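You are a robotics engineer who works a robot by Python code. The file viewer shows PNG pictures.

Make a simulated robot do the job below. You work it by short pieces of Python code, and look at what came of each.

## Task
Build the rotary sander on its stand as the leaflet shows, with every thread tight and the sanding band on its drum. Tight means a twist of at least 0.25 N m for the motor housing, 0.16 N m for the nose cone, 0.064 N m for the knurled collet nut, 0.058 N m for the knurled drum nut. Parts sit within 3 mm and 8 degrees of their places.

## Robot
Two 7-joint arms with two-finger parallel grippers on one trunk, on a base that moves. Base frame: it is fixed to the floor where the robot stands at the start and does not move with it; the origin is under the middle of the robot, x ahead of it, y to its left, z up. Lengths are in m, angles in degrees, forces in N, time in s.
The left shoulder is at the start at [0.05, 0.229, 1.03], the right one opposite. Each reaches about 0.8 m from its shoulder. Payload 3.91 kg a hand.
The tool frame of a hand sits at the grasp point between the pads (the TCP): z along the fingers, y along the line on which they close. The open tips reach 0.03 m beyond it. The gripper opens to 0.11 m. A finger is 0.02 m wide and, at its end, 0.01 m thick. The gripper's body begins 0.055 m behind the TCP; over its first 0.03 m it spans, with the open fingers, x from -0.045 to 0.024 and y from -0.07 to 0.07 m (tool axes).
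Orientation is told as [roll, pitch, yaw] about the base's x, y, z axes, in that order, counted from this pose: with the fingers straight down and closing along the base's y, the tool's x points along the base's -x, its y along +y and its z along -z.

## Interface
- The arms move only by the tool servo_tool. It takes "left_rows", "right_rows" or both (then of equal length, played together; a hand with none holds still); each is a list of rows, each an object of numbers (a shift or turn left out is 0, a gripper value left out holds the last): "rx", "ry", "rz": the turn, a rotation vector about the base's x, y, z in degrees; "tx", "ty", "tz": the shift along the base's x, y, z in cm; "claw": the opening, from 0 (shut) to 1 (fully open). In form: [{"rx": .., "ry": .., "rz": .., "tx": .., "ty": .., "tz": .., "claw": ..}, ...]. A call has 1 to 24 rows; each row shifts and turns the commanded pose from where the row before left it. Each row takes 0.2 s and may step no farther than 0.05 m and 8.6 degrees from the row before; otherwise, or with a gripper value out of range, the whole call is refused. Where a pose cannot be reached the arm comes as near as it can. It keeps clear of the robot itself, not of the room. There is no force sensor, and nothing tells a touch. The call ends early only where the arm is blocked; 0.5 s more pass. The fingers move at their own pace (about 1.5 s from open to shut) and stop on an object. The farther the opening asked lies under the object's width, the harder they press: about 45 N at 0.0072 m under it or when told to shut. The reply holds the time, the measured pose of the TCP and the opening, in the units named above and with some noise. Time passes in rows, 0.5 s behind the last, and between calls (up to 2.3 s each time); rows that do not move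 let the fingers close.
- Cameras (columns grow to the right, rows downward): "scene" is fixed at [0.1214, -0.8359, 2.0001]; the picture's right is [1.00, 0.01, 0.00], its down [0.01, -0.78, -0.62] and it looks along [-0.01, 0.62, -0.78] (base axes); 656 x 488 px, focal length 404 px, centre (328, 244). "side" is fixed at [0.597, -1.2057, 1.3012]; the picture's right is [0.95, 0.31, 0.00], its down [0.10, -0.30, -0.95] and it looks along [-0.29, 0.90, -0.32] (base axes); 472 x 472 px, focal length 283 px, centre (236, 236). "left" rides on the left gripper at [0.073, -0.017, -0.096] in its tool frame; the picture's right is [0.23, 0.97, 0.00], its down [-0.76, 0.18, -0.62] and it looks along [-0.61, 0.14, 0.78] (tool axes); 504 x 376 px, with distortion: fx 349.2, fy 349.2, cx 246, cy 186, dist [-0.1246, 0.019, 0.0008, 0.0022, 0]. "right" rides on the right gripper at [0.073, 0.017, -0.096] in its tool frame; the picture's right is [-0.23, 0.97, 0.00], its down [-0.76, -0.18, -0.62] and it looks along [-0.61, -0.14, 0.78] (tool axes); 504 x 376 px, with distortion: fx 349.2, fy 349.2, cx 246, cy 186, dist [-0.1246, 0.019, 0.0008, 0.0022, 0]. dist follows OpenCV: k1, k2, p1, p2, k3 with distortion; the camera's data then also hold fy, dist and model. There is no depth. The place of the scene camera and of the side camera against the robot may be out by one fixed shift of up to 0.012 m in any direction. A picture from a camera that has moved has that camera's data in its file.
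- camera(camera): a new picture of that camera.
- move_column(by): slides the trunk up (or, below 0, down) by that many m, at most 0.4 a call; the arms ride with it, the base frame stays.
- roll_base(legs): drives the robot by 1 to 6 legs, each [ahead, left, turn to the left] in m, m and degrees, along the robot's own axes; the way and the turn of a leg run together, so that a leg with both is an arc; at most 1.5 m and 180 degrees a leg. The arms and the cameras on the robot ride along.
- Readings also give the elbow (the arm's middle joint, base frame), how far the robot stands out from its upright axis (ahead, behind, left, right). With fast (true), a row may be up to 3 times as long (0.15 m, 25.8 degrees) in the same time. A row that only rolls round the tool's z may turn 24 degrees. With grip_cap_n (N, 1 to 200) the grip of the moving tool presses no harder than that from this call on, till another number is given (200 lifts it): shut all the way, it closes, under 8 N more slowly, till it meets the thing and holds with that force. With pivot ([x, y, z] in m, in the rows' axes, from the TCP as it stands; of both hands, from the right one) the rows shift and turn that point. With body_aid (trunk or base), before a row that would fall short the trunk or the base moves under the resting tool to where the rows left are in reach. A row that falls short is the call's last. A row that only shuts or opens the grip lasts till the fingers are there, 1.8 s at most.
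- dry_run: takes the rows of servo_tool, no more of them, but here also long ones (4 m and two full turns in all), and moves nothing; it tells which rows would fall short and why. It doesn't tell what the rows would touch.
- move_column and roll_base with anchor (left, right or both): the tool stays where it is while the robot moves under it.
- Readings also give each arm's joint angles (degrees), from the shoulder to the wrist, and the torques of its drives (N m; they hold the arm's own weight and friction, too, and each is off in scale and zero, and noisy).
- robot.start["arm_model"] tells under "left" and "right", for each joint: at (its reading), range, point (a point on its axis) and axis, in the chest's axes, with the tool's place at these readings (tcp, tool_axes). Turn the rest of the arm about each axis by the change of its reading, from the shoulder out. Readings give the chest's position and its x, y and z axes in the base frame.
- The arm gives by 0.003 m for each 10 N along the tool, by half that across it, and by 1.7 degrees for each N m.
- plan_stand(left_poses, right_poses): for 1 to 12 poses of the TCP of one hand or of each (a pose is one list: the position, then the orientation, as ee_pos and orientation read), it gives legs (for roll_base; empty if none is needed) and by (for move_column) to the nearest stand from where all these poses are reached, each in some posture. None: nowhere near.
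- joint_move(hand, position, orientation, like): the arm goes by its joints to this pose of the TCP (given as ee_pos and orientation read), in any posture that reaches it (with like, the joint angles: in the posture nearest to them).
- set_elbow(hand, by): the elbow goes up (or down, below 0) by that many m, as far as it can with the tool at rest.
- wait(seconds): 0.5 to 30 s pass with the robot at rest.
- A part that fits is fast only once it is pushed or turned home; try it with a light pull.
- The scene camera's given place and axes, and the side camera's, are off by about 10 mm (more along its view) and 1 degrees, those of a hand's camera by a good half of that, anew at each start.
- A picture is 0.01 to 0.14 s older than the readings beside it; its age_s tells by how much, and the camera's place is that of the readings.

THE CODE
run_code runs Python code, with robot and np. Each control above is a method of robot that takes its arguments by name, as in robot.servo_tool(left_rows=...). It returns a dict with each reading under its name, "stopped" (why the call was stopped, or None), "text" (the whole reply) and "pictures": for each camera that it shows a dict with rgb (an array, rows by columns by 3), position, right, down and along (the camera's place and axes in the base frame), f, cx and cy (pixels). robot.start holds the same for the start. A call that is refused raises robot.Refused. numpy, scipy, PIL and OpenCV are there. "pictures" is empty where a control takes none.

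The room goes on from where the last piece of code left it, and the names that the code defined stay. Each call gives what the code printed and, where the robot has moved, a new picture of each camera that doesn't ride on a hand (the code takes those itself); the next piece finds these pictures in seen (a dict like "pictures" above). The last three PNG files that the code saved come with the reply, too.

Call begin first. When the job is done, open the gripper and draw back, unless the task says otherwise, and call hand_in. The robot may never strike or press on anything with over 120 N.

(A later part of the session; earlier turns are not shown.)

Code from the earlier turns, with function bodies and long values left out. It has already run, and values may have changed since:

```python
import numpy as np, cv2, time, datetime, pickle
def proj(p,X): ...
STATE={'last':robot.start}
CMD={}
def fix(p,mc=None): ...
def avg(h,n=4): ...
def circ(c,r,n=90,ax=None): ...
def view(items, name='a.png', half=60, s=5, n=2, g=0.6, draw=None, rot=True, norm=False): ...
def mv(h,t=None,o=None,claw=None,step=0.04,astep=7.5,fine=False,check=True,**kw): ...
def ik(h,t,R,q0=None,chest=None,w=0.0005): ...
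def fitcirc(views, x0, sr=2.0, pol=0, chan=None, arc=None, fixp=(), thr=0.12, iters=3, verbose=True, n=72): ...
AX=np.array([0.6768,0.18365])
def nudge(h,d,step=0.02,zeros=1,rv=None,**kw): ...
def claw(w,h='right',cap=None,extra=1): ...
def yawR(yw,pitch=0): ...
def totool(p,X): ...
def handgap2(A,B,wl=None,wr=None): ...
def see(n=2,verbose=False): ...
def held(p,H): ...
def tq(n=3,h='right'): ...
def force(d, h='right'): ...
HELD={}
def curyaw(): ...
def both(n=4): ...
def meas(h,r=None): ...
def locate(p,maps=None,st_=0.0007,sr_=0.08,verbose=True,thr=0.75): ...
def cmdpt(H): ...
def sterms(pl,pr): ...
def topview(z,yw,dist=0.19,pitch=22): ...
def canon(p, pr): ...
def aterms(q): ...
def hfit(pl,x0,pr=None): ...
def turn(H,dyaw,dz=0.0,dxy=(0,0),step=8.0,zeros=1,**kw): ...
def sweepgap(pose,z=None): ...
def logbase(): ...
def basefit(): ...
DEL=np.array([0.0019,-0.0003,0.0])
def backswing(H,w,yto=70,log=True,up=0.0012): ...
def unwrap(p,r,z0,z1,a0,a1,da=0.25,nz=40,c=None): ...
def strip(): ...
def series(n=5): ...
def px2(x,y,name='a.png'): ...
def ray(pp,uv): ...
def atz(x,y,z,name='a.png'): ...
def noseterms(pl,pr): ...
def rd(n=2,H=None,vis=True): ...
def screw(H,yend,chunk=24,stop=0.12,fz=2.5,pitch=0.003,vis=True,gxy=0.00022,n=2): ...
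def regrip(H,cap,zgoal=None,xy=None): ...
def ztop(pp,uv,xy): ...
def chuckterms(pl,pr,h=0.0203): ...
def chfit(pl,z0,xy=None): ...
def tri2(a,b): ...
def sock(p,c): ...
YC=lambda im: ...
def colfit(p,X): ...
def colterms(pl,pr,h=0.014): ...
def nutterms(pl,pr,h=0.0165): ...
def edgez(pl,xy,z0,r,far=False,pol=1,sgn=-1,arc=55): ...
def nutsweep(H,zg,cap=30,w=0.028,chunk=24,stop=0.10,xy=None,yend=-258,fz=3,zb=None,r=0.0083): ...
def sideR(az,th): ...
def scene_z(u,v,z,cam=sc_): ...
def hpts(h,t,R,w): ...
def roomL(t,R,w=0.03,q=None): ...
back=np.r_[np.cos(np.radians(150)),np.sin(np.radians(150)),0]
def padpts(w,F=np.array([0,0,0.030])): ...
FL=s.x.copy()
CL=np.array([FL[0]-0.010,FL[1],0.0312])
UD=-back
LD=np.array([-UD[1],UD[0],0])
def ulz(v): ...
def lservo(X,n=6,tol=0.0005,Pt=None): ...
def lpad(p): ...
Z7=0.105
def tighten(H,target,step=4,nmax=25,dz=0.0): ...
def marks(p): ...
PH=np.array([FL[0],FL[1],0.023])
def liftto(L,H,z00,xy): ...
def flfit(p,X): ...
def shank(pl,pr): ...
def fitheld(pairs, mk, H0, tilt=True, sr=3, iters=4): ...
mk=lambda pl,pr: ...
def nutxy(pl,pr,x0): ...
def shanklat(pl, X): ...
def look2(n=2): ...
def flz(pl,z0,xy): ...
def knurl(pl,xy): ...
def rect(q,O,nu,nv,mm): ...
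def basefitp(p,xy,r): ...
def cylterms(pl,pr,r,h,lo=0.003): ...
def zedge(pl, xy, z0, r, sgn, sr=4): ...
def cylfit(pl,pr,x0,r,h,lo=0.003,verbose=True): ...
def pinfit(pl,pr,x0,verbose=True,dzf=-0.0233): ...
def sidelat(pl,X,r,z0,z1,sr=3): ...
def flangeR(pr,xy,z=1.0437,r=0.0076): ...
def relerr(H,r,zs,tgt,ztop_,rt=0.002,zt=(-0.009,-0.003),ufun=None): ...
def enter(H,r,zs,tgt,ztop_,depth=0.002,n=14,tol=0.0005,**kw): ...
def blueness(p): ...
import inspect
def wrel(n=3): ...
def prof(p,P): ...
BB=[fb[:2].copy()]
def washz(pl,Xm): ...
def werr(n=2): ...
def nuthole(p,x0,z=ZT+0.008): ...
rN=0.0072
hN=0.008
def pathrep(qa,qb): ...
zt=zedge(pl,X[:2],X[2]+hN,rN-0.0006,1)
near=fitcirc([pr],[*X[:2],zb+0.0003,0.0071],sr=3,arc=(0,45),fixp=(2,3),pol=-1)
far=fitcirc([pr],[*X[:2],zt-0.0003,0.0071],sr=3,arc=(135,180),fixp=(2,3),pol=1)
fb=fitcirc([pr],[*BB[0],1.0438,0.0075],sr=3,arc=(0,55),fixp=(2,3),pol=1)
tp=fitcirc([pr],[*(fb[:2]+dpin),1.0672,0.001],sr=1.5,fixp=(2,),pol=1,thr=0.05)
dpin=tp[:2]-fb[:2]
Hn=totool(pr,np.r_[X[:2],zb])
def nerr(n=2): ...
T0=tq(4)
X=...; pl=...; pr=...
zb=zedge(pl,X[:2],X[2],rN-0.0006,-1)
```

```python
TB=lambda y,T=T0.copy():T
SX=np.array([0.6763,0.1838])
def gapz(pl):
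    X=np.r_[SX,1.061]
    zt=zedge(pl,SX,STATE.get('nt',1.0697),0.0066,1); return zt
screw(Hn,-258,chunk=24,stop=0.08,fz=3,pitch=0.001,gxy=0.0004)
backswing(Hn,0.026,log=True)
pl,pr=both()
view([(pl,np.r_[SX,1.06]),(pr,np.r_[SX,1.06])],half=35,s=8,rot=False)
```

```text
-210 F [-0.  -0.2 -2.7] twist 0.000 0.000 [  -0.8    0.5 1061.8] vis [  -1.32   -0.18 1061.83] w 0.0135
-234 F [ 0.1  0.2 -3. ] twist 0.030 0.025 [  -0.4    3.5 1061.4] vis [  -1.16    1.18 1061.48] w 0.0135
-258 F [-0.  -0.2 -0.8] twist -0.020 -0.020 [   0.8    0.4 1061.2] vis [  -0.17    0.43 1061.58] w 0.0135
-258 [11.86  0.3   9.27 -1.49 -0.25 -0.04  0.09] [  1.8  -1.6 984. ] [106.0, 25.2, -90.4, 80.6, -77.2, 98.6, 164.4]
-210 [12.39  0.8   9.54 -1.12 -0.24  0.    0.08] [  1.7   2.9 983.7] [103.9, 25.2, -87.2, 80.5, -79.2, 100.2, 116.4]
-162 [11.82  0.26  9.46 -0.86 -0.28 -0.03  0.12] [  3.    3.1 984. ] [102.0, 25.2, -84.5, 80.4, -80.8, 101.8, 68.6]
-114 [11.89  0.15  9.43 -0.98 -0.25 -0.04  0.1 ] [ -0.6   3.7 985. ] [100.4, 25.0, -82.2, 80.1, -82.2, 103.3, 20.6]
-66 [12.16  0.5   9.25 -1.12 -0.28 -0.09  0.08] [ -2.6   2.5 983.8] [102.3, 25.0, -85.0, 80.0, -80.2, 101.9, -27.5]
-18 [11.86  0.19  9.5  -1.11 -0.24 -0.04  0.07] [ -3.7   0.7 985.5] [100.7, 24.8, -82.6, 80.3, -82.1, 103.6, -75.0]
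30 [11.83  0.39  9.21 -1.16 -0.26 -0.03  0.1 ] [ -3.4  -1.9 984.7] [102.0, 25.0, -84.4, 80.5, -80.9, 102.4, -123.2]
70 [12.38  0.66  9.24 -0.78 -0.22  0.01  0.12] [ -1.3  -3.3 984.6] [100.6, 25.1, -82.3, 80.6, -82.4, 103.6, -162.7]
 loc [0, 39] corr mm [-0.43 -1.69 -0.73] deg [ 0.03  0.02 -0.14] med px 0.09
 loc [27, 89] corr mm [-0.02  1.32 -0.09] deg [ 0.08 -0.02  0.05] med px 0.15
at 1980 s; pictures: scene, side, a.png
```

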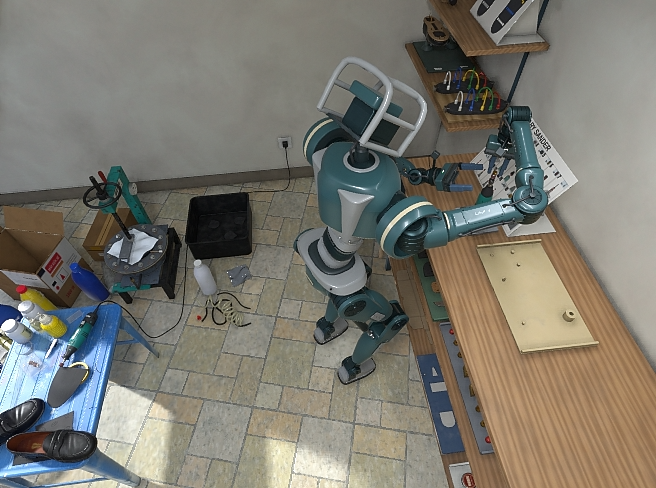

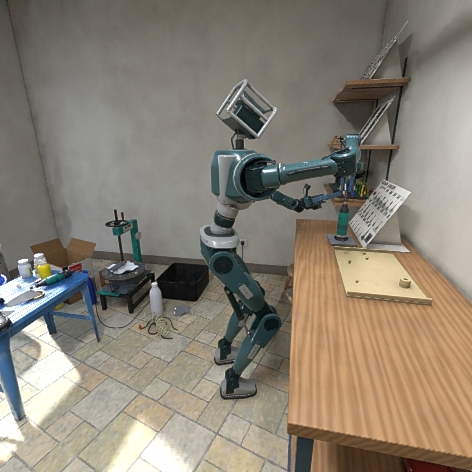

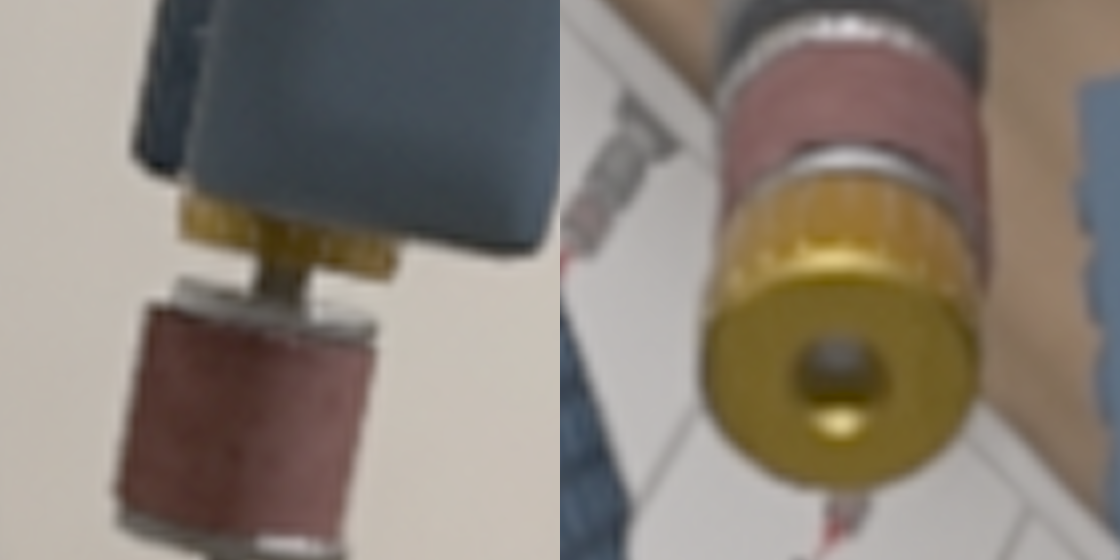

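```python
TB=basefit()
def gapm(pl):
    zs=np.arange(1.055,1.0645,0.00005); out=[]
    c0=np.r_[SX,1.05]; c0=c0+sidelat(pl,c0,0.0075,-0.003,0.004)
    from scipy.ndimage import map_coordinates
    for l in (-0.0052,0.0052):
        P=np.c_[np.tile((c0+LD*l)[:2],(len(zs),1)),zs]; uv=proj(fix(pl),P)
        v=map_coordinates(pl['rgb'][...,2].astype(float),[uv[:,1],uv[:,0]],order=3)
        k=np.argmin(np.gradient(v)*(zs>1.0572)); out.append(zs[k])
    return np.round(out,5)
print(gapm(pl))
regrip(Hn,25,zgoal=1.0612,xy=SX)
res=screw(Hn,-258,chunk=36,stop=0.075,fz=3,pitch=0.001,gxy=0.0004)
pl,pr=both(); print(gapm(pl))
view([(pl,np.r_[SX,1.06]),(pr,np.r_[SX,1.06])],half=35,s=8,rot=False)
```

```text
[1.0611 1.0612]
 regrip err [ 1.1   0.51 -0.55]
 regrip err [ 0.28 -0.09 -0.69]
70 F [ 0. -0. -0.] twist 0.007 0.007 [   0.6    1.5 1062.2] vis [  -0.41    0.64 1061.77] w 0.0133
34 F [-0.3 -0.1 -2.2] twist -0.003 -0.023 [   0.     1.3 1062.5] vis [  -1.29    0.57 1061.79] w 0.0133
-2 F [-0.2  0.  -3.3] twist 0.027 0.002 [  -0.7    1.4 1061.5] vis [  -1.11    0.93 1061.41] w 0.0133
-38 F [-0.2  0.1 -3.6] twist 0.007 0.007 [  -0.1    1.5 1062.6] vis [  -1.06    1.45 1061.21] w 0.0133
-74 F [-0.1  0.3 -5.1] twist 0.037 0.012 [   0.2    1.8 1062.5] vis [  -0.69    1.88 1061.  ] w 0.0133
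-110 F [-0.1  0.2 -0.5] twist 0.017 0.002 [  -0.3    0.4 1061.9] vis [  -0.11    1.85 1061.8 ] w 0.0132
-146 F [ 0.1  0.2 -2.6] twist 0.007 0.007 [  -0.2    1.5 1061.7] vis [   0.91    1.89 1061.91] w 0.0132
-182 F [ 0.2  0.4 -2.7] twist 0.047 0.017 [  -0.1    1.7 1061.6] vis [   0.84    1.19 1061.85] w 0.0132
-218 F [ 0.2  0.6 -5.5] twist 0.007 -0.003 [   0.6    0.5 1061.2] vis [   0.35    1.13 1061.02] w 0.0132
-254 F [ 0.2  0.2 -3.3] twist 0.037 0.027 [   1.     0.2 1061.2] vis [   0.29    0.71 1060.86] w 0.0132
-258 F [ 0.2  0.4 -3.1] twist 0.027 0.017 [   0.6    0.3 1061.2] vis [  -0.28    0.73 1060.82] w 0.0132
 loc [0, 38] corr mm [-0.39 -1.75 -0.74] deg [ 0.03  0.02 -0.14] med px 0.08
 loc [14, 132] corr mm [-0.93  1.55 -0.21] deg [0.1  0.07 0.07] med px 0.14
[1.0602 1.0603]
at 2000 s; pictures: scene, side, a.png
```

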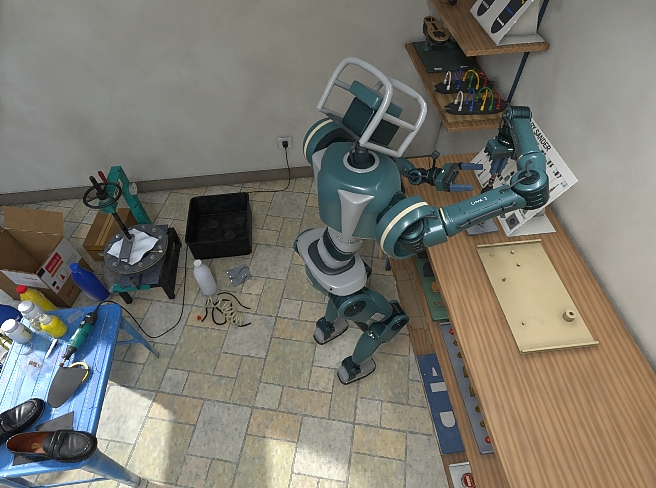

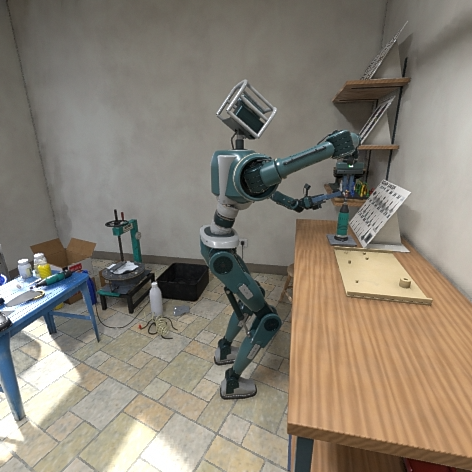

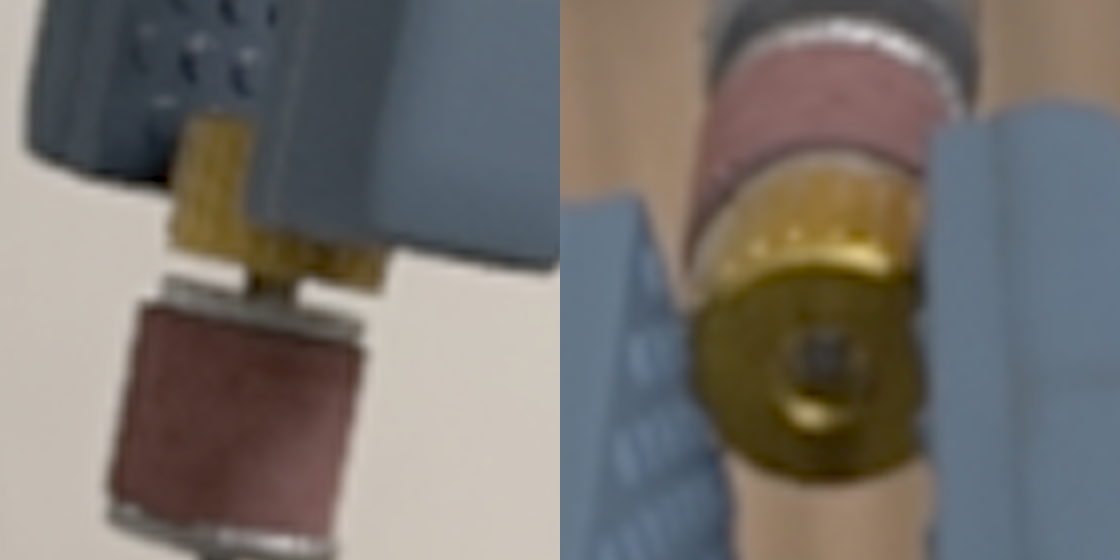

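```python
def dsweep(zg,cap=25,yend=-258,chunk=36,stop=0.075):
    backswing(Hn,0.026,log=False)
    regrip(Hn,cap,zgoal=zg,xy=SX)
    res=screw(Hn,yend,chunk=chunk,stop=stop,fz=2.5,pitch=0.001,gxy=0.0004)
    pl,pr=both(); print(gapm(pl))
    view([(pl,np.r_[SX,1.055]),(pr,np.r_[SX,1.06])],half=45,s=6,rot=False); return pl,pr
pl,pr=dsweep(1.0599)
```

```text
regrip err [-1.15  0.24 -1.87]
 regrip err [ 0.27 -0.38 -0.26]
70 F [-0.1  0.1  0. ] twist 0.047 0.017 [  -0.3    1.9 1060. ] vis [  -0.64    0.28 1059.71] w 0.0126
34 F [-0.2  0.3 -2.5] twist -0.003 -0.003 [  -1.1    2.3 1059.6] vis [  -1.91    1.23 1059.8 ] w 0.0126
-2 F [-0.2  0.1  0.3] twist 0.027 -0.018 [  -1.6    1.  1059.6] vis [  -1.39    0.57 1059.6 ] w 0.0126
-38 F [-0.3 -0.1 -2.6] twist 0.007 -0.003 [  -2.     0.4 1059.5] vis [  -1.5    -0.01 1059.34] w 0.0126
-74 F [-0.3  0.4 -2.9] twist 0.037 0.022 [  -1.     1.6 1060.5] vis [  -1.19    1.64 1059.24] w 0.0126
-110 F [-0.1  0.3 -3.1] twist -0.023 -0.008 [   1.1    2.3 1059.7] vis [  -0.11    1.82 1060.  ] w 0.0126
-146 F [-0.2 -0.1 -0.3] twist -0.043 -0.053 [  -0.6    0.5 1059.5] vis [  -0.58    0.59 1059.93] w 0.0126
-182 F [ 0.2  0.  -3.1] twist 0.027 0.007 [  -0.5   -0.7 1059. ] vis [  -0.1    -0.52 1060.02] w 0.0126
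-218 F [ 0.2  0.2 -5.3] twist -0.003 -0.008 [  -0.    -0.6 1058.9] vis [   0.09   -0.78 1059.18] w 0.0126
-254 F [ 0.2  0.1 -0.7] twist -0.033 -0.028 [  -0.1   -0.4 1058.9] vis [  -0.17   -0.7  1059.15] w 0.0126
-258 F [ 0.1  0.2 -0.5] twist 0.037 0.017 [  -0.8   -0.1 1059. ] vis [  -1.25   -0.58 1059.12] w 0.0126
 loc [0, 39] corr mm [-0.43 -1.68 -0.72] deg [ 0.03  0.02 -0.14] med px 0.08
 loc [16, 133] corr mm [-1.2   0.58  0.39] deg [0.1  0.07 0.05] med px 0.16
[1.0597 1.0598]
at 2030 s; pictures: scene, side, a.png
```

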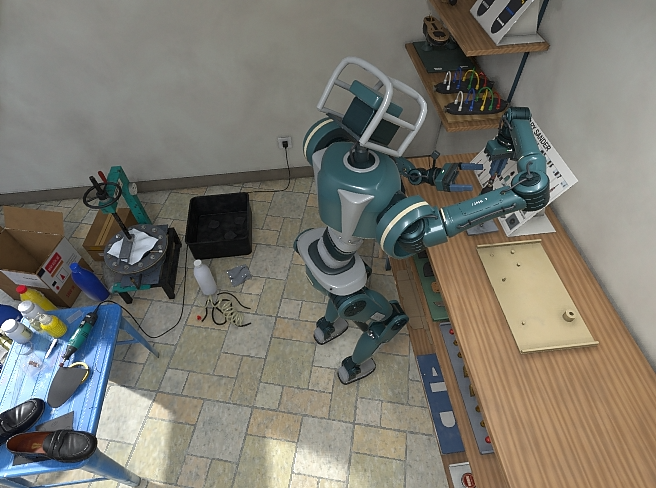

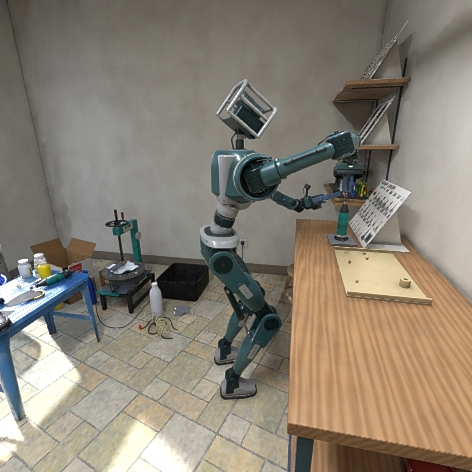

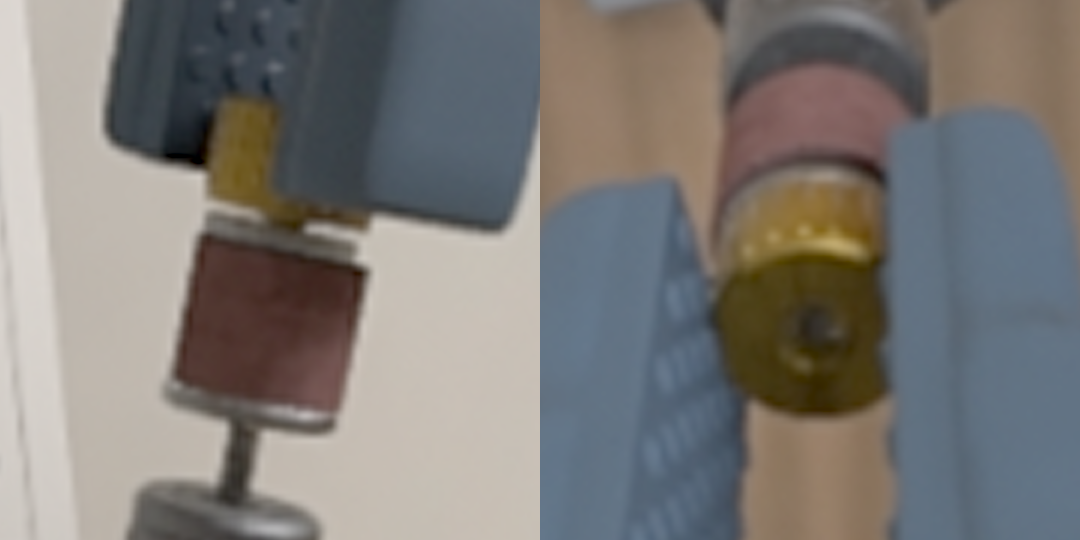

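```python
backswing(Hn,0.026,log=False)
pl,pr=both(); print(gapm(pl))
regrip(Hn,25,zgoal=1.0600,xy=SX)
ims=[]
for ye in (-38,-146,-258):
    res=screw(Hn,ye,chunk=36,stop=0.075,fz=4,pitch=0.001,gxy=0.0004)
    pl=avg('left',3); locate(pl,verbose=False); print('   nut bottom',gapm(pl)); ims.append(pl)
view([(p_,np.r_[SX,1.045]) for p_ in ims],half=55,s=4,rot=False,n=3)
```

```text
loc [0, 39] corr mm [-0.42 -1.71 -0.73] deg [ 0.03  0.02 -0.14] med px 0.07
 loc [28, 87] corr mm [0.21 0.03 0.31] deg [ 0.24  0.05 -0.54] med px 0.19
[1.0598 1.0598]
 regrip err [0.6  2.33 1.1 ]
 regrip err [ 0.09 -0.85  0.8 ]
 regrip err [-0.53 -0.04 -0.31]
70 F [-0.1 -0.1  0. ] twist 0.007 0.002 [   1.6   -0.2 1060.3] vis [   0.42    0.16 1060.33] w 0.0131
34 F [-0.6  0.1 -2.4] twist 0.007 -0.008 [  -0.1    1.2 1060.2] vis [  -0.66    1.6  1060.26] w 0.013
-2 F [-0.   0.4 -2.6] twist 0.037 -0.003 [   0.     0.9 1060.2] vis [  -0.3     1.38 1060.05] w 0.013
-38 F [-0.3  0.4 -2.8] twist 0.007 -0.013 [  -0.1   -0.2 1060.9] vis [  -0.72    0.83 1059.86] w 0.013
   nut bottom [1.0596 1.0595]
-38 F [-0.2  0.2 -3. ] twist -0.033 -0.013 [  -0.1   -0.2 1060.9] vis [  -0.72    0.8  1059.88] w 0.013
-74 F [ 0.   0.2 -2.6] twist 0.037 0.017 [   0.5    1.7 1059.6] vis [  -0.23    1.05 1059.68] w 0.013
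-110 F [ 0.   0.2 -3. ] twist -0.013 -0.018 [   1.1    1.1 1059.5] vis [   1.05    1.36 1060.13] w 0.013
-146 F [ 0.1  0.4 -3.4] twist 0.017 0.002 [   0.3    1.4 1059.4] vis [   0.5     1.45 1060.18] w 0.013
   nut bottom [1.0595 1.0582]
-146 F [ 0.1  0.2 -3.1] twist -0.013 -0.003 [   0.3    1.4 1059.4] vis [   0.55    1.49 1060.3 ] w 0.013
-182 F [ 0.1  0.2 -5.3] twist 0.007 -0.003 [  -0.5    0.7 1060.5] vis [   0.19   -0.06 1060.52] w 0.013
-218 F [ 0.2 -0.1 -5.1] twist -0.013 0.007 [  -0.2    1.3 1060.4] vis [   0.37   -0.09 1059.55] w 0.013
-254 F [ 0.3 -0.2 -7.1] twist 0.037 0.022 [  -0.6    1.  1060.2] vis [  -0.27   -0.42 1059.41] w 0.013
-258 F [ 0.3  0.2 -5.2] twist 0.047 0.007 [   0.1    0.3 1059.8] vis [   0.21   -0.46 1059.41] w 0.013
   nut bottom [1.0584 1.0583]
at 2063 s; pictures: scene, side, a.png
```

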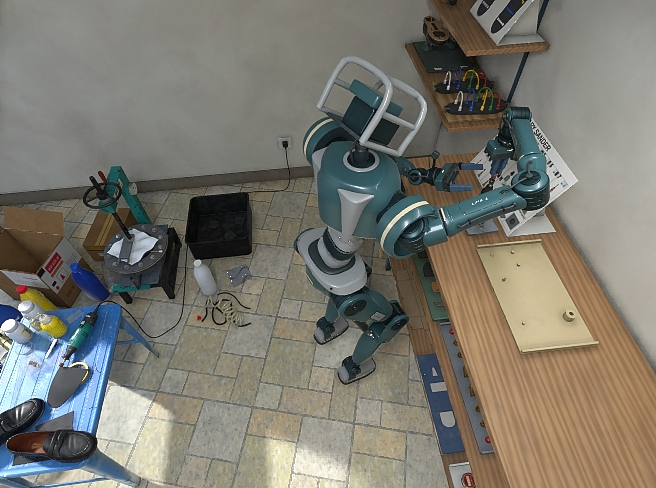

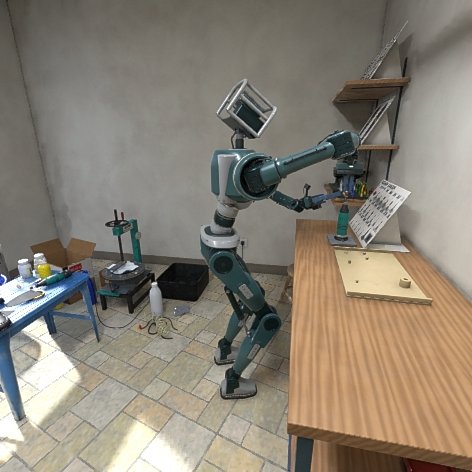

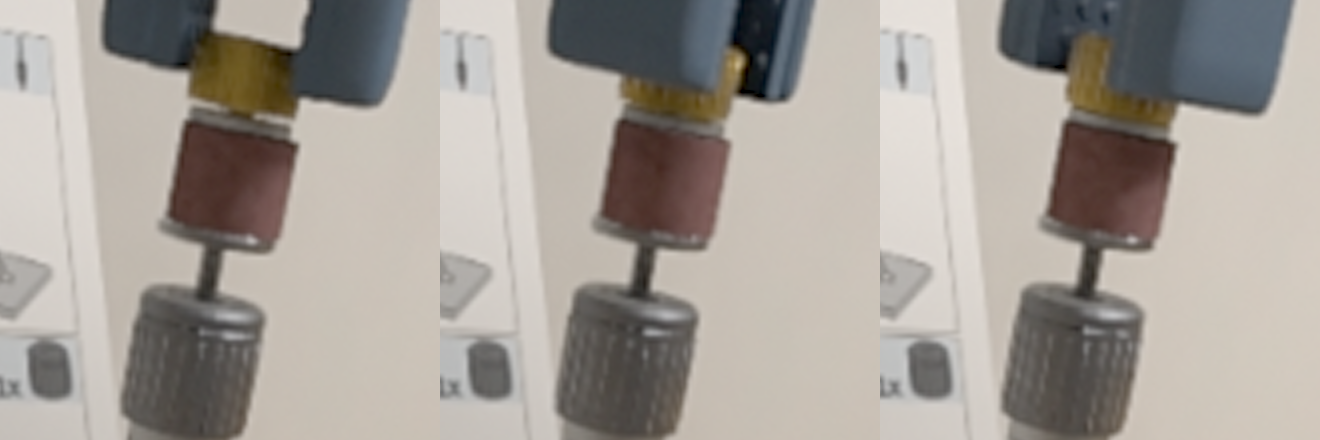

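```python
print('PH',PH,'CL',CL,'FL',FL)
tR=CMD['right'][0].copy(); print(tR)
ql=np.array(STATE['last']['left_joint angles'])
for th_ in (5,0,-5):
    for z in (1.047,1.026):
        Rh=sideR(150,th_); t=np.r_[SX,z]-Rh@PH
        s=ik('left',t,Rh,q0=ql)
        gaps=[round(handgap2((t,Rh),(np.array([AX[0],AX[1],tR[2]]),yawR(y))),0) for y in (-258,-210,-160,-130,-110,-90,-60,-30,0,40,70)]
        print(th_,z,t.round(4),np.round(s[0]),round(s[1],4),gaps)
        try: print('   room',roomL(t,Rh,0.03))
        except Exception as ex: print(ex)
```

```text
PH [ 0.0005 -0.0004  0.023 ] CL [-0.0095 -0.0004  0.0312] FL [ 0.0005 -0.0004  0.0304  0.0011  0.0097]
[0.6778 0.1843 1.0922]
5 1.047 [0.6563 0.1949 1.0445] [  78.   28. -100.  104.  -56.  -25.  -47.] 0.0002 [np.float64(35.0), np.float64(37.0), np.float64(34.0), np.float64(40.0), np.float64(41.0), np.float64(37.0), np.float64(35.0), np.float64(34.0), np.float64(33.0), np.float64(38.0), np.float64(41.0)]
   room {'right': 4, 'stand': 0, 'table': 165, 'leaf': 162, 'xmin': np.float64(0.44), 'ymax': np.float64(0.34)}
5 1.026 [0.6563 0.1949 1.0235] [ 73.  28. -98. 102. -61. -24. -46.] 0.0001 [np.float64(44.0), np.float64(44.0), np.float64(42.0), np.float64(47.0), np.float64(48.0), np.float64(45.0), np.float64(44.0), np.float64(44.0), np.float64(41.0), np.float64(45.0), np.float64(48.0)]
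   room {'right': 25, 'stand': 0, 'table': 144, 'leaf': 152, 'xmin': np.float64(0.44), 'ymax': np.float64(0.34)}
0 1.047 [0.6562 0.1949 1.0465] [  87.   27. -108.  106.  -47.  -26.  -48.] 0.0002 [np.float64(35.0), np.float64(37.0), np.float64(34.0), np.float64(40.0), np.float64(41.0), np.float64(37.0), np.float64(34.0), np.float64(23.0), np.float64(24.0), np.float64(38.0), np.float64(40.0)]
   room {'right': 4, 'stand': 2, 'table': 177, 'leaf': 162, 'xmin': np.float64(0.44), 'ymax': np.float64(0.34)}
0 1.026 [0.6562 0.1949 1.0255] [  83.   27. -106.  104.  -50.  -26.  -48.] 0.0002 [np.float64(44.0), np.float64(44.0), np.float64(42.0), np.float64(45.0), np.float64(44.0), np.float64(42.0), np.float64(44.0), np.float64(44.0), np.float64(41.0), np.float64(42.0), np.float64(45.0)]
   room {'right': 25, 'stand': 0, 'table': 156, 'leaf': 152, 'xmin': np.float64(0.44), 'ymax': np.float64(0.34)}
-5 1.047 [0.6562 0.1949 1.0485] [  96.   25. -115.  107.  -39.  -27.  -46.] 0.0002 [np.float64(35.0), np.float64(37.0), np.float64(33.0), np.float64(34.0), np.float64(32.0), np.float64(31.0), np.float64(21.0), np.float64(13.0), np.float64(15.0), np.float64(30.0), np.float64(32.0)]
   room {'right': 2, 'stand': 2, 'table': 185, 'leaf': 163, 'xmin': np.float64(0.44), 'ymax': np.float64(0.34)}
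-5 1.026 [0.6562 0.1949 1.0275] [  92.   25. -113.  105.  -42.  -26.  -47.] 0.0002 [np.float64(39.0), np.float64(44.0), np.float64(34.0), np.float64(34.0), np.float64(32.0), np.float64(31.0), np.float64(38.0), np.float64(34.0), np.float64(35.0), np.float64(30.0), np.float64(33.0)]
   room {'right': 23, 'stand': 0, 'table': 164, 'leaf': 152, 'xmin': np.float64(0.44), 'ymax': np.float64(0.34)}
at 2063 s; pictures: none, as the robot has not moved
```

```python
backswing(Hn,0.028,yto=-210,log=False); HELD['right']=[]
nudge('right',[0,0,0.02],step=0.01)
pl,pr=both(); plA=pl; print(gapm(pl))
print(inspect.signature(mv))
print('left cmd',CMD['left'][0],'meas',meas('left')[0])
Rh=sideR(150,0); ZH=1.0468
th=np.r_[SX,ZH]-Rh@PH
mv('left',th+back*0.06,Rh)
claw(0.04,h='left',cap=200)
print(STATE['last']['left_joint angles'],STATE['last']['left_ee_pos'],STATE['last']['left_orientation'],STATE['last']['chest position'])
p=lservo(np.r_[SX,ZH]+back*0.03,n=3,Pt=PH)
view([(plA,np.r_[SX,1.05]),(p,np.r_[SX,1.05])],half=70,s=4,rot=False)
```

```text
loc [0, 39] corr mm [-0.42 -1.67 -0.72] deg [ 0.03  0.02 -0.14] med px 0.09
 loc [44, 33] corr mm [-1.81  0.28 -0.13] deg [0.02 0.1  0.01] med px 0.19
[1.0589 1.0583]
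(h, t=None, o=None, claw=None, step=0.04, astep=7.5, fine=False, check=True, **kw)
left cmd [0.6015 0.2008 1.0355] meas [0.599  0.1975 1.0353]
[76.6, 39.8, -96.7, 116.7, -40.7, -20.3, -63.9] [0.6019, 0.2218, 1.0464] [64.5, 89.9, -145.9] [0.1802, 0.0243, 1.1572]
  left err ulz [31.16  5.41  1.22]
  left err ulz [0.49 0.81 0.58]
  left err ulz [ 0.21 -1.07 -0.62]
at 2072 s; pictures: scene, side, a.png
```

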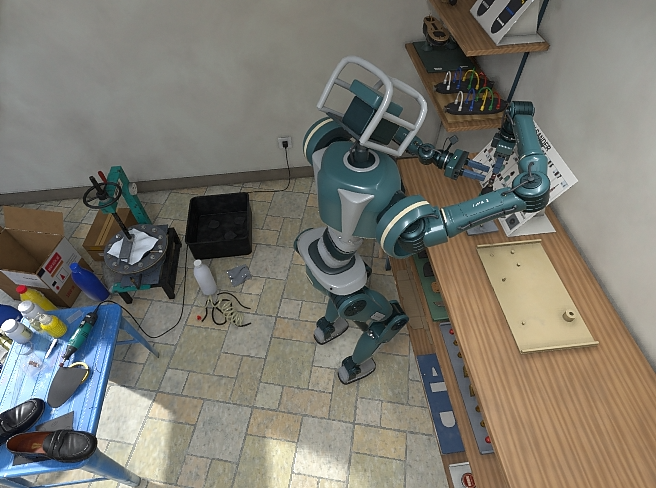

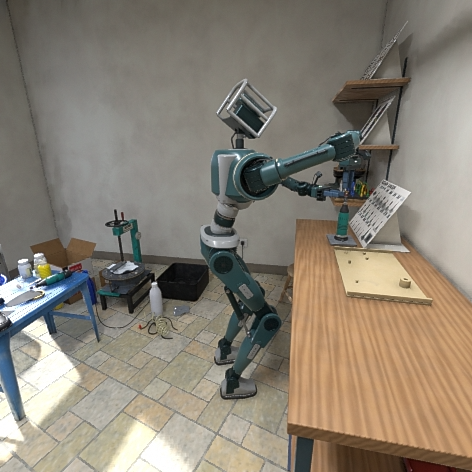

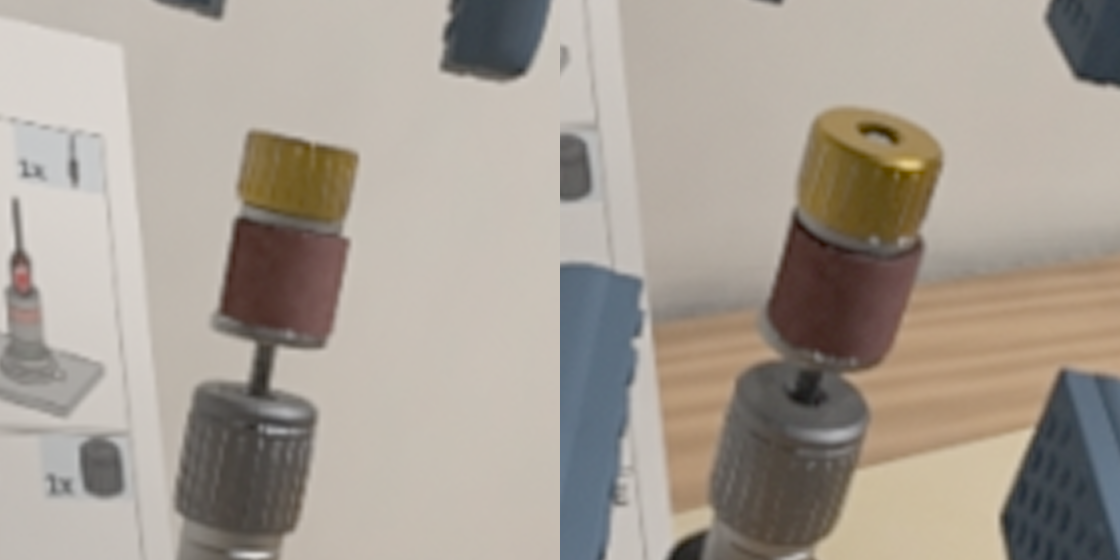

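```python
claw(0.028,h='left')
nudge('left',UD*0.024,step=0.008)
p=lservo(np.r_[SX,ZH]+UD*0.001,n=5,tol=0.0006,Pt=PH)
pl,pr=both()
print(lpad(fix(pl)) if False else '')
try:
    C=lpad(pl); print((C-np.r_[SX,0]).round(4))
except Exception as ex: print(ex); C=None
view([(pl,np.r_[SX,1.047]),(pr,np.r_[SX,1.047])],half=75,s=4,rot=False,draw=[C,circ(np.r_[SX,1.0437],0.0076,24)] if C is not None else None)
```

```text
left err ulz [ 6.03 -0.01 -1.47]
  left err ulz [0.74 0.33 1.22]
  left err ulz [-0.51 -0.5  -0.6 ]
  left err ulz [-0.66 -0.6  -0.84]
  left err ulz [-0.51 -0.75  0.55]
 loc [0, 87] corr mm [-1.42 -0.91 -0.22] deg [ 0.    0.   -0.05] med px 0.09
 loc [45, 42] corr mm [-1.77  0.31 -0.11] deg [0.03 0.08 0.01] med px 0.2

[[ 0.0158  0.0093  1.0365]
 [ 0.0158  0.0094  1.0559]
 [ 0.0003 -0.0171  1.0366]
 [ 0.0003 -0.017   1.056 ]]
at 2076 s; pictures: scene, side, a.png
```

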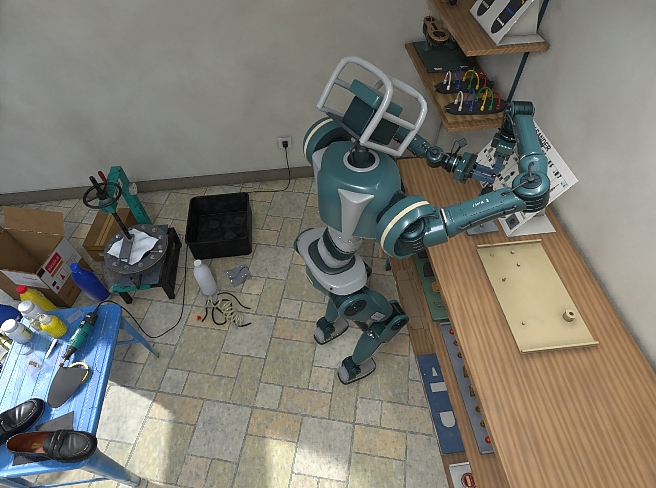

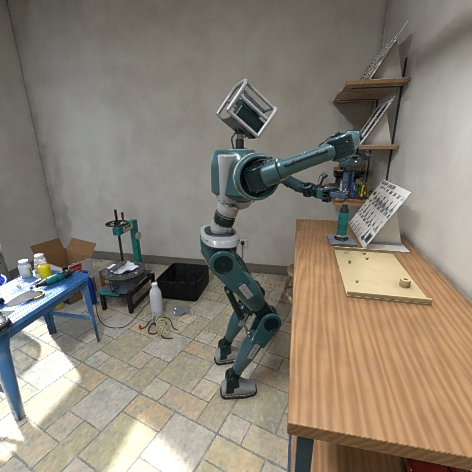

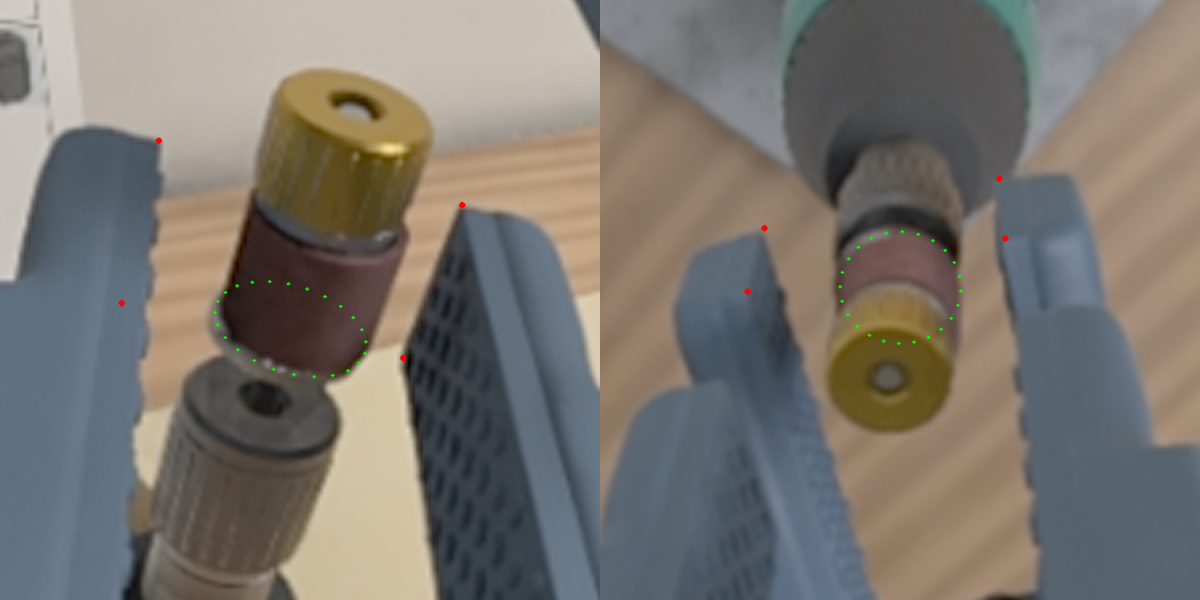

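```python
nudge('left',-LD*0.0007)
TL0=tq(4,'left')
claw(0.0,h='left',cap=15,extra=3)
print('w',STATE['last']['left_gripper_width'], (tq(4,'left')-TL0).round(2))
claw(0.0,h='left',cap=200,extra=3)
print('w',STATE['last']['left_gripper_width'], (tq(4,'left')-TL0).round(2))
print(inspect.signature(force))
pl,pr=both(); C=lpad(pl); print((C-np.r_[SX,0]).round(4))
hh=fitcirc([pr],[*SX,1.0672,0.001],sr=2,fixp=(2,),pol=-1,thr=0.05); print(hh)
view([(pl,np.r_[SX,1.047]),(pr,np.r_[SX,1.047])],half=75,s=4,rot=False,draw=[C])
```

```text
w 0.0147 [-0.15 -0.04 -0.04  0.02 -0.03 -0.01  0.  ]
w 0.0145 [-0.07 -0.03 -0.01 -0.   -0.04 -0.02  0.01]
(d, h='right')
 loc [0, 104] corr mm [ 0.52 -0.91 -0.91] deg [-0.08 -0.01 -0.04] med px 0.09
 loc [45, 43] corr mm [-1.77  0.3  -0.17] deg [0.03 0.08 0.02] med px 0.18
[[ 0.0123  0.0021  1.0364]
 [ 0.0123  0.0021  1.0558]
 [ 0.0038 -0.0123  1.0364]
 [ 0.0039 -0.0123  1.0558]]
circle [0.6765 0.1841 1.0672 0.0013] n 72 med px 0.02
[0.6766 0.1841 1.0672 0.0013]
at 2084 s; pictures: scene, side, a.png
```

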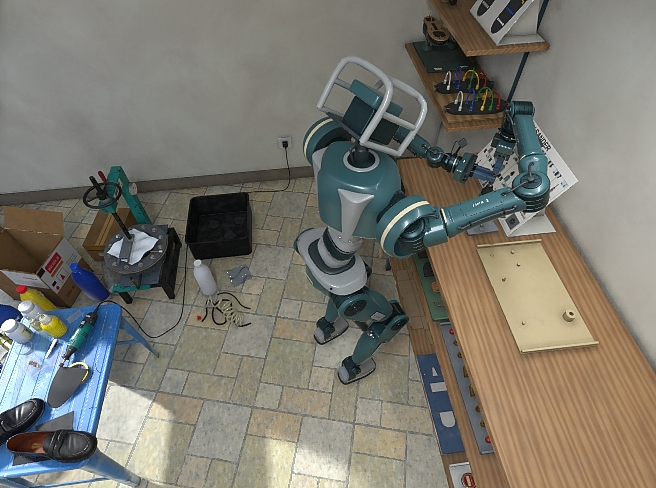

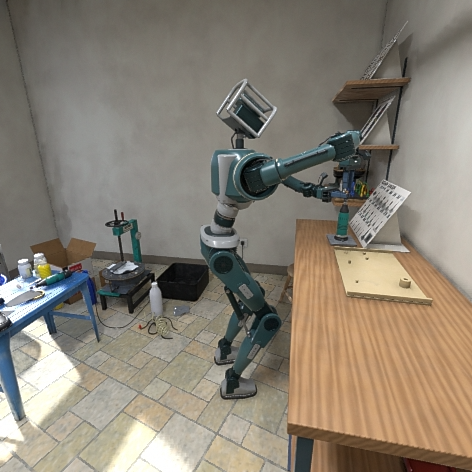

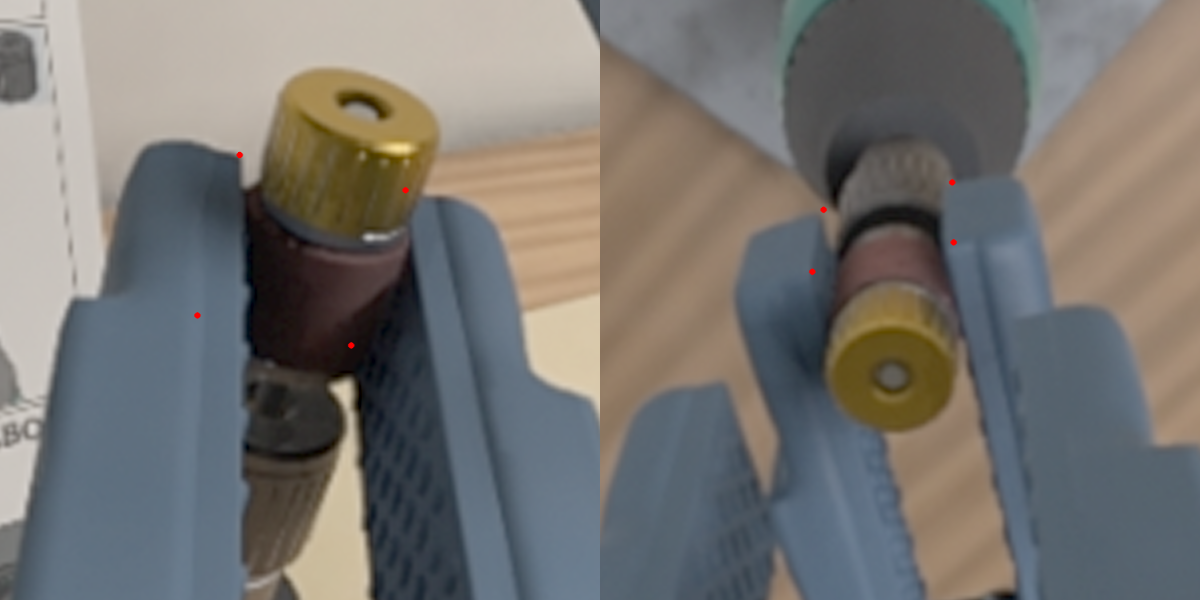

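```python
SX=np.array([0.6765,0.1840])
PL=meas('left')
print([handgap2(PL,(np.array([AX[0],AX[1],1.0925]),yawR(y)),wr=0.026) for y in (-258,-210,-160,-130,-110,-90)])
turn(Hn-DEL,100)
p=see(); cur=held(p,Hn); print(cur)
nudge('right',np.r_[SX,1.0632]-cur,step=0.006)
claw(0.024)
for i in range(4):
    p=see(); cur=held(p,Hn); e=np.r_[SX,1.0594]-cur; print(' err',(e*1000).round(2))
    if np.linalg.norm(e[:2])<0.0007 and abs(e[2])<0.0007: break
    nudge('right',e*0.9,step=0.003)
Tb2=tq(6); print('base',Tb2, Z7)
pl,pr=both()
view([(pl,np.r_[SX,1.057]),(pr,np.r_[SX,1.057])],half=75,s=4,rot=False)
```

```text
[np.float64(3.0), np.float64(3.0), np.float64(3.3), np.float64(3.1), np.float64(3.1), np.float64(3.0)]
[0.6771 0.1856 1.0804]
 err [ 0.8   1.97 -2.42]
 err [-0.12  0.13 -0.83]
 err [-0.17 -0.61 -0.49]
base [11.935   0.275   9.3383 -1.65   -0.2533 -0.0567  0.0883] 0.105
 loc [0, 104] corr mm [ 0.48 -0.9  -0.93] deg [-0.09 -0.02 -0.04] med px 0.09
 loc [40, 1] corr mm [-0.04 -1.37  0.53] deg [-0.08 -0.   -0.02] med px 0.14
at 2092 s; pictures: scene, side, a.png
```

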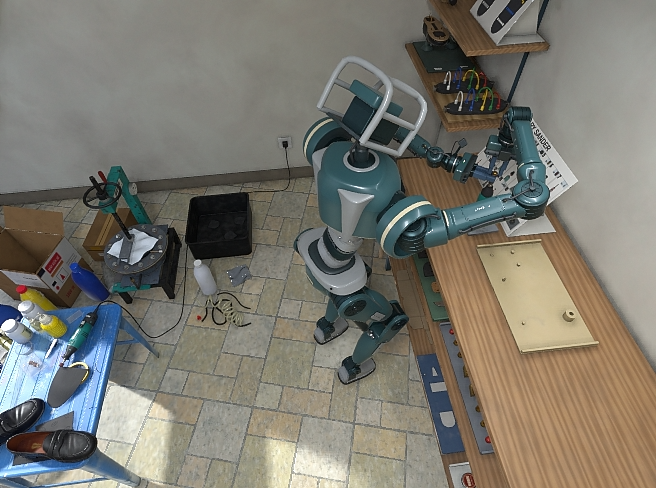

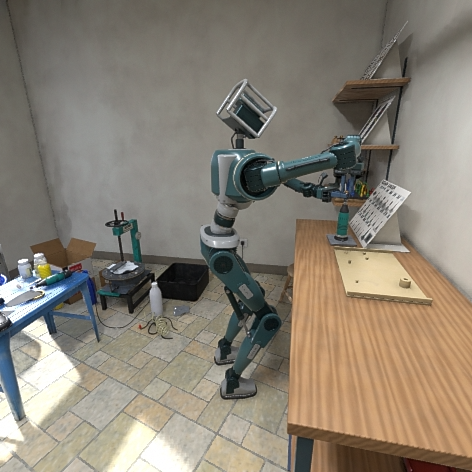

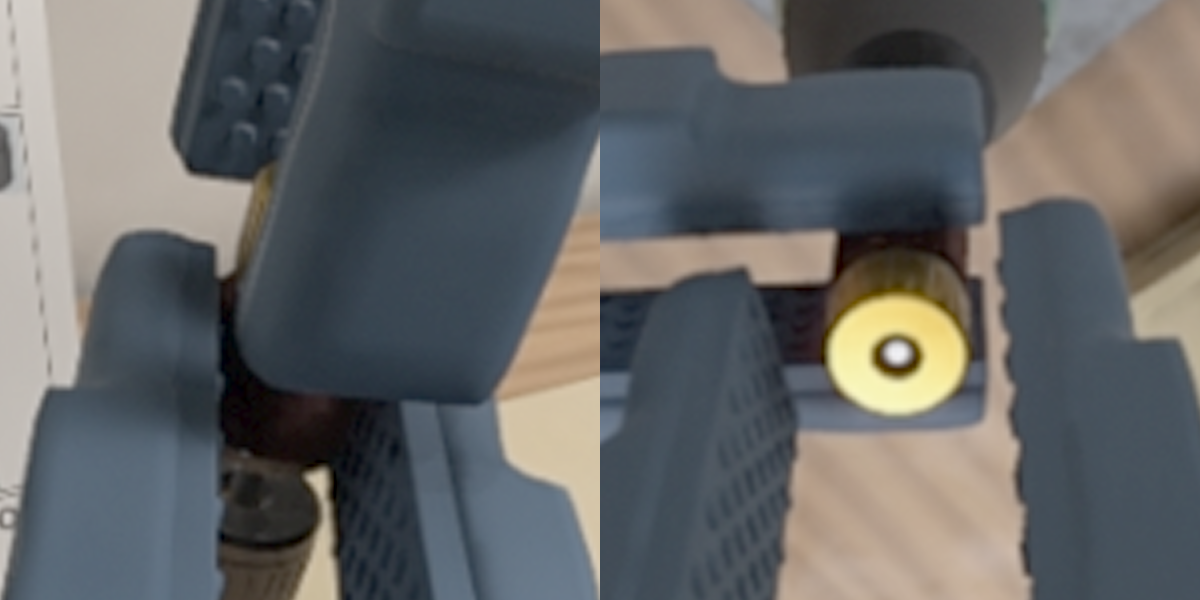

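```python
claw(0.0,cap=200,extra=3)
print('w',STATE['last']['right_gripper_width'],force(tq(3)-Tb2).round(1), (tq(3,'left')-TL0).round(2))
def tight2(H,target,step=8,nmax=18,yend=-258):
    R_=[]; Fp=np.zeros(3)
    for i in range(nmax):
        s=step if not R_ or max(R_[-2:])<0.05 else 4
        if curyaw()-s<yend: print('end of range'); break
        dxy=np.clip(-Fp[:2]*0.0002,-0.0005,0.0005); dz=np.clip((-Fp[2]-1.0)*0.0002,-0.0005,0.0005)
        turn(H-DEL,-s,zeros=0,dz=dz,dxy=dxy); a=STATE['last']['right_joint torques'][6]-Z7; T=tq(2); R_.append(a); Fp=force(T-Tb2)
        print(round(curyaw(),1),'twist %.3f then %.3f'%(a,T[6]-Z7),'F',Fp.round(1),'w',STATE['last']['right_gripper_width'],STATE['last']['left_gripper_width'])
        if len(R_)>=2 and np.mean(R_[-2:])>target: print('reached'); break
    return R_
R1=tight2(Hn,0.10)
pl,pr=both()
view([(pl,np.r_[SX,1.05]),(pr,np.r_[SX,1.057])],half=75,s=4,rot=False)
```

```text
w 0.0127 [-0.4  0.   0.1] [-0.04 -0.13  0.08 -0.04 -0.   -0.03 -0.  ]
-117.7 twist -0.015 then -0.025 F [-0.4  0.3 -0.1] w 0.0127 0.0145
-125.8 twist 0.005 then 0.000 F [-0.2  0.4 -2.3] w 0.0127 0.0145
-133.8 twist 0.015 then 0.000 F [-0.   1.  -2.5] w 0.0127 0.0145
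-141.7 twist 0.005 then -0.005 F [ 1.   0.8 -3.2] w 0.0127 0.0145
-149.8 twist 0.015 then 0.000 F [ 0.1  0.2 -0.4] w 0.0127 0.0145
-157.9 twist -0.005 then -0.025 F [-0.1  0.1 -0.1] w 0.0127 0.0145
-165.7 twist 0.005 then -0.025 F [ 0.   0.3 -2.4] w 0.0127 0.0145
-173.8 twist -0.045 then -0.040 F [-0.   0.1 -0. ] w 0.0127 0.0145
-181.7 twist -0.005 then -0.015 F [-0.1  1.2 -0.4] w 0.0127 0.0145
-189.6 twist 0.015 then -0.025 F [-0.1  0.8  0.2] w 0.0127 0.0145
-197.8 twist 0.005 then -0.015 F [0.1 0.4 0. ] w 0.0127 0.0145
-205.9 twist 0.035 then 0.005 F [ 0.  -0.3  0.3] w 0.0127 0.0145
-213.8 twist -0.015 then -0.025 F [ 0.2 -0.  -2.8] w 0.0127 0.0145
-221.6 twist 0.015 then 0.005 F [-0.2 -0.  -0.5] w 0.0127 0.0145
-229.7 twist -0.005 then -0.010 F [-0.1 -0.1 -0. ] w 0.0127 0.0145
-237.5 twist 0.015 then -0.015 F [1.5 0.1 0. ] w 0.0127 0.0145
-245.8 twist -0.015 then -0.020 F [ 1.2  0.3 -0.5] w 0.0127 0.0145
-253.9 twist -0.065 then -0.045 F [-0.3 -0.4 -0.3] w 0.0127 0.0145
 loc [0, 100] corr mm [ 0.52 -0.85 -0.91] deg [-0.09 -0.01 -0.04] med px 0.09
 loc [12, 134] corr mm [-0.66  0.06  0.03] deg [0.1  0.07 0.04] med px 0.15
at 2114 s; pictures: scene, side, a.png
```

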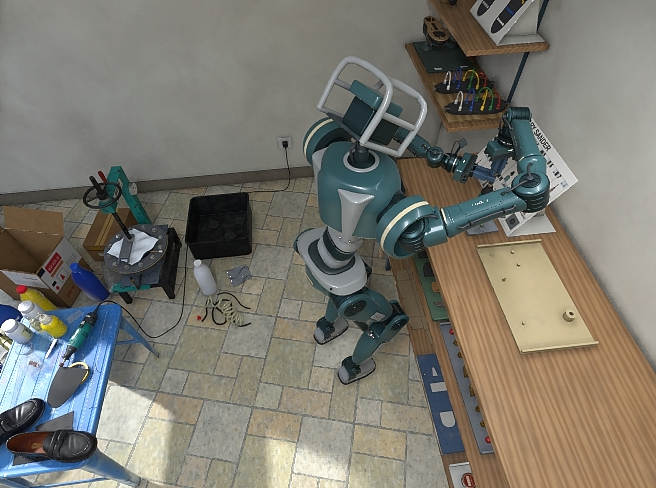

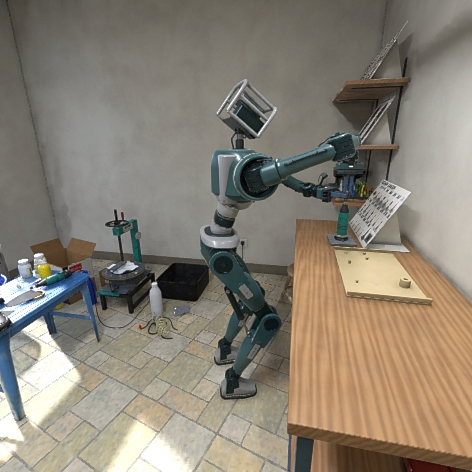

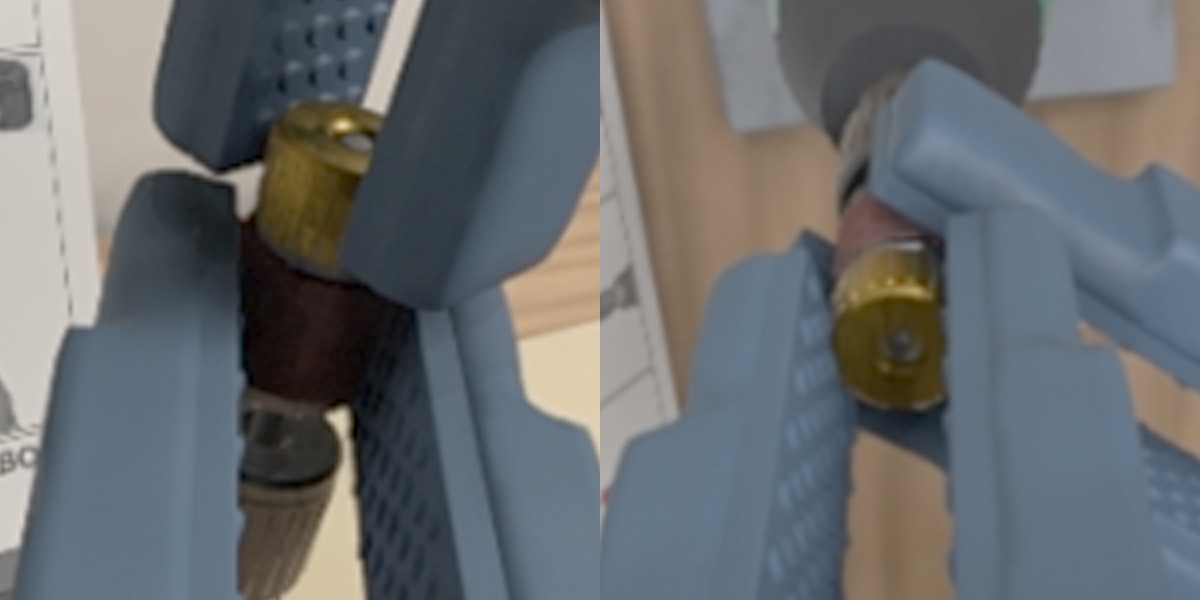

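```python
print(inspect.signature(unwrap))
def restroke(yto=-110,zg=1.0592):
    nudge('right',[0,0,0.0008]); claw(0.024,extra=1)
    turn(Hn-DEL,yto-curyaw())
    for i in range(4):
        p=see(); cur=held(p,Hn); e=np.r_[SX,zg]-cur; print(' err',(e*1000).round(2))
        if np.linalg.norm(e[:2])<0.0007 and abs(e[2])<0.0007: break
        nudge('right',e*0.9,step=0.003)
    T=tq(4); claw(0.0,cap=200,extra=3); return T
Tb2=restroke()
seq=[]
pl=avg('left',4); locate(pl,verbose=False); seq.append(pl)
for k in range(3):
    turn(Hn-DEL,-5,zeros=0); a=STATE['last']['right_joint torques'][6]-Z7; print(curyaw(),round(a,3))
    pl=avg('left',4); locate(pl,verbose=False); seq.append(pl)
view([(p_,np.r_[SX,1.030]) for p_ in seq],half=26,s=9,rot=False,n=2,g=0.5)
```

```text
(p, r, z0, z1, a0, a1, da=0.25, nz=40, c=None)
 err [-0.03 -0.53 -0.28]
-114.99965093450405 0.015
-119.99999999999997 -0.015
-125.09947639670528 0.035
at 2125 s; pictures: scene, side, a.png
```

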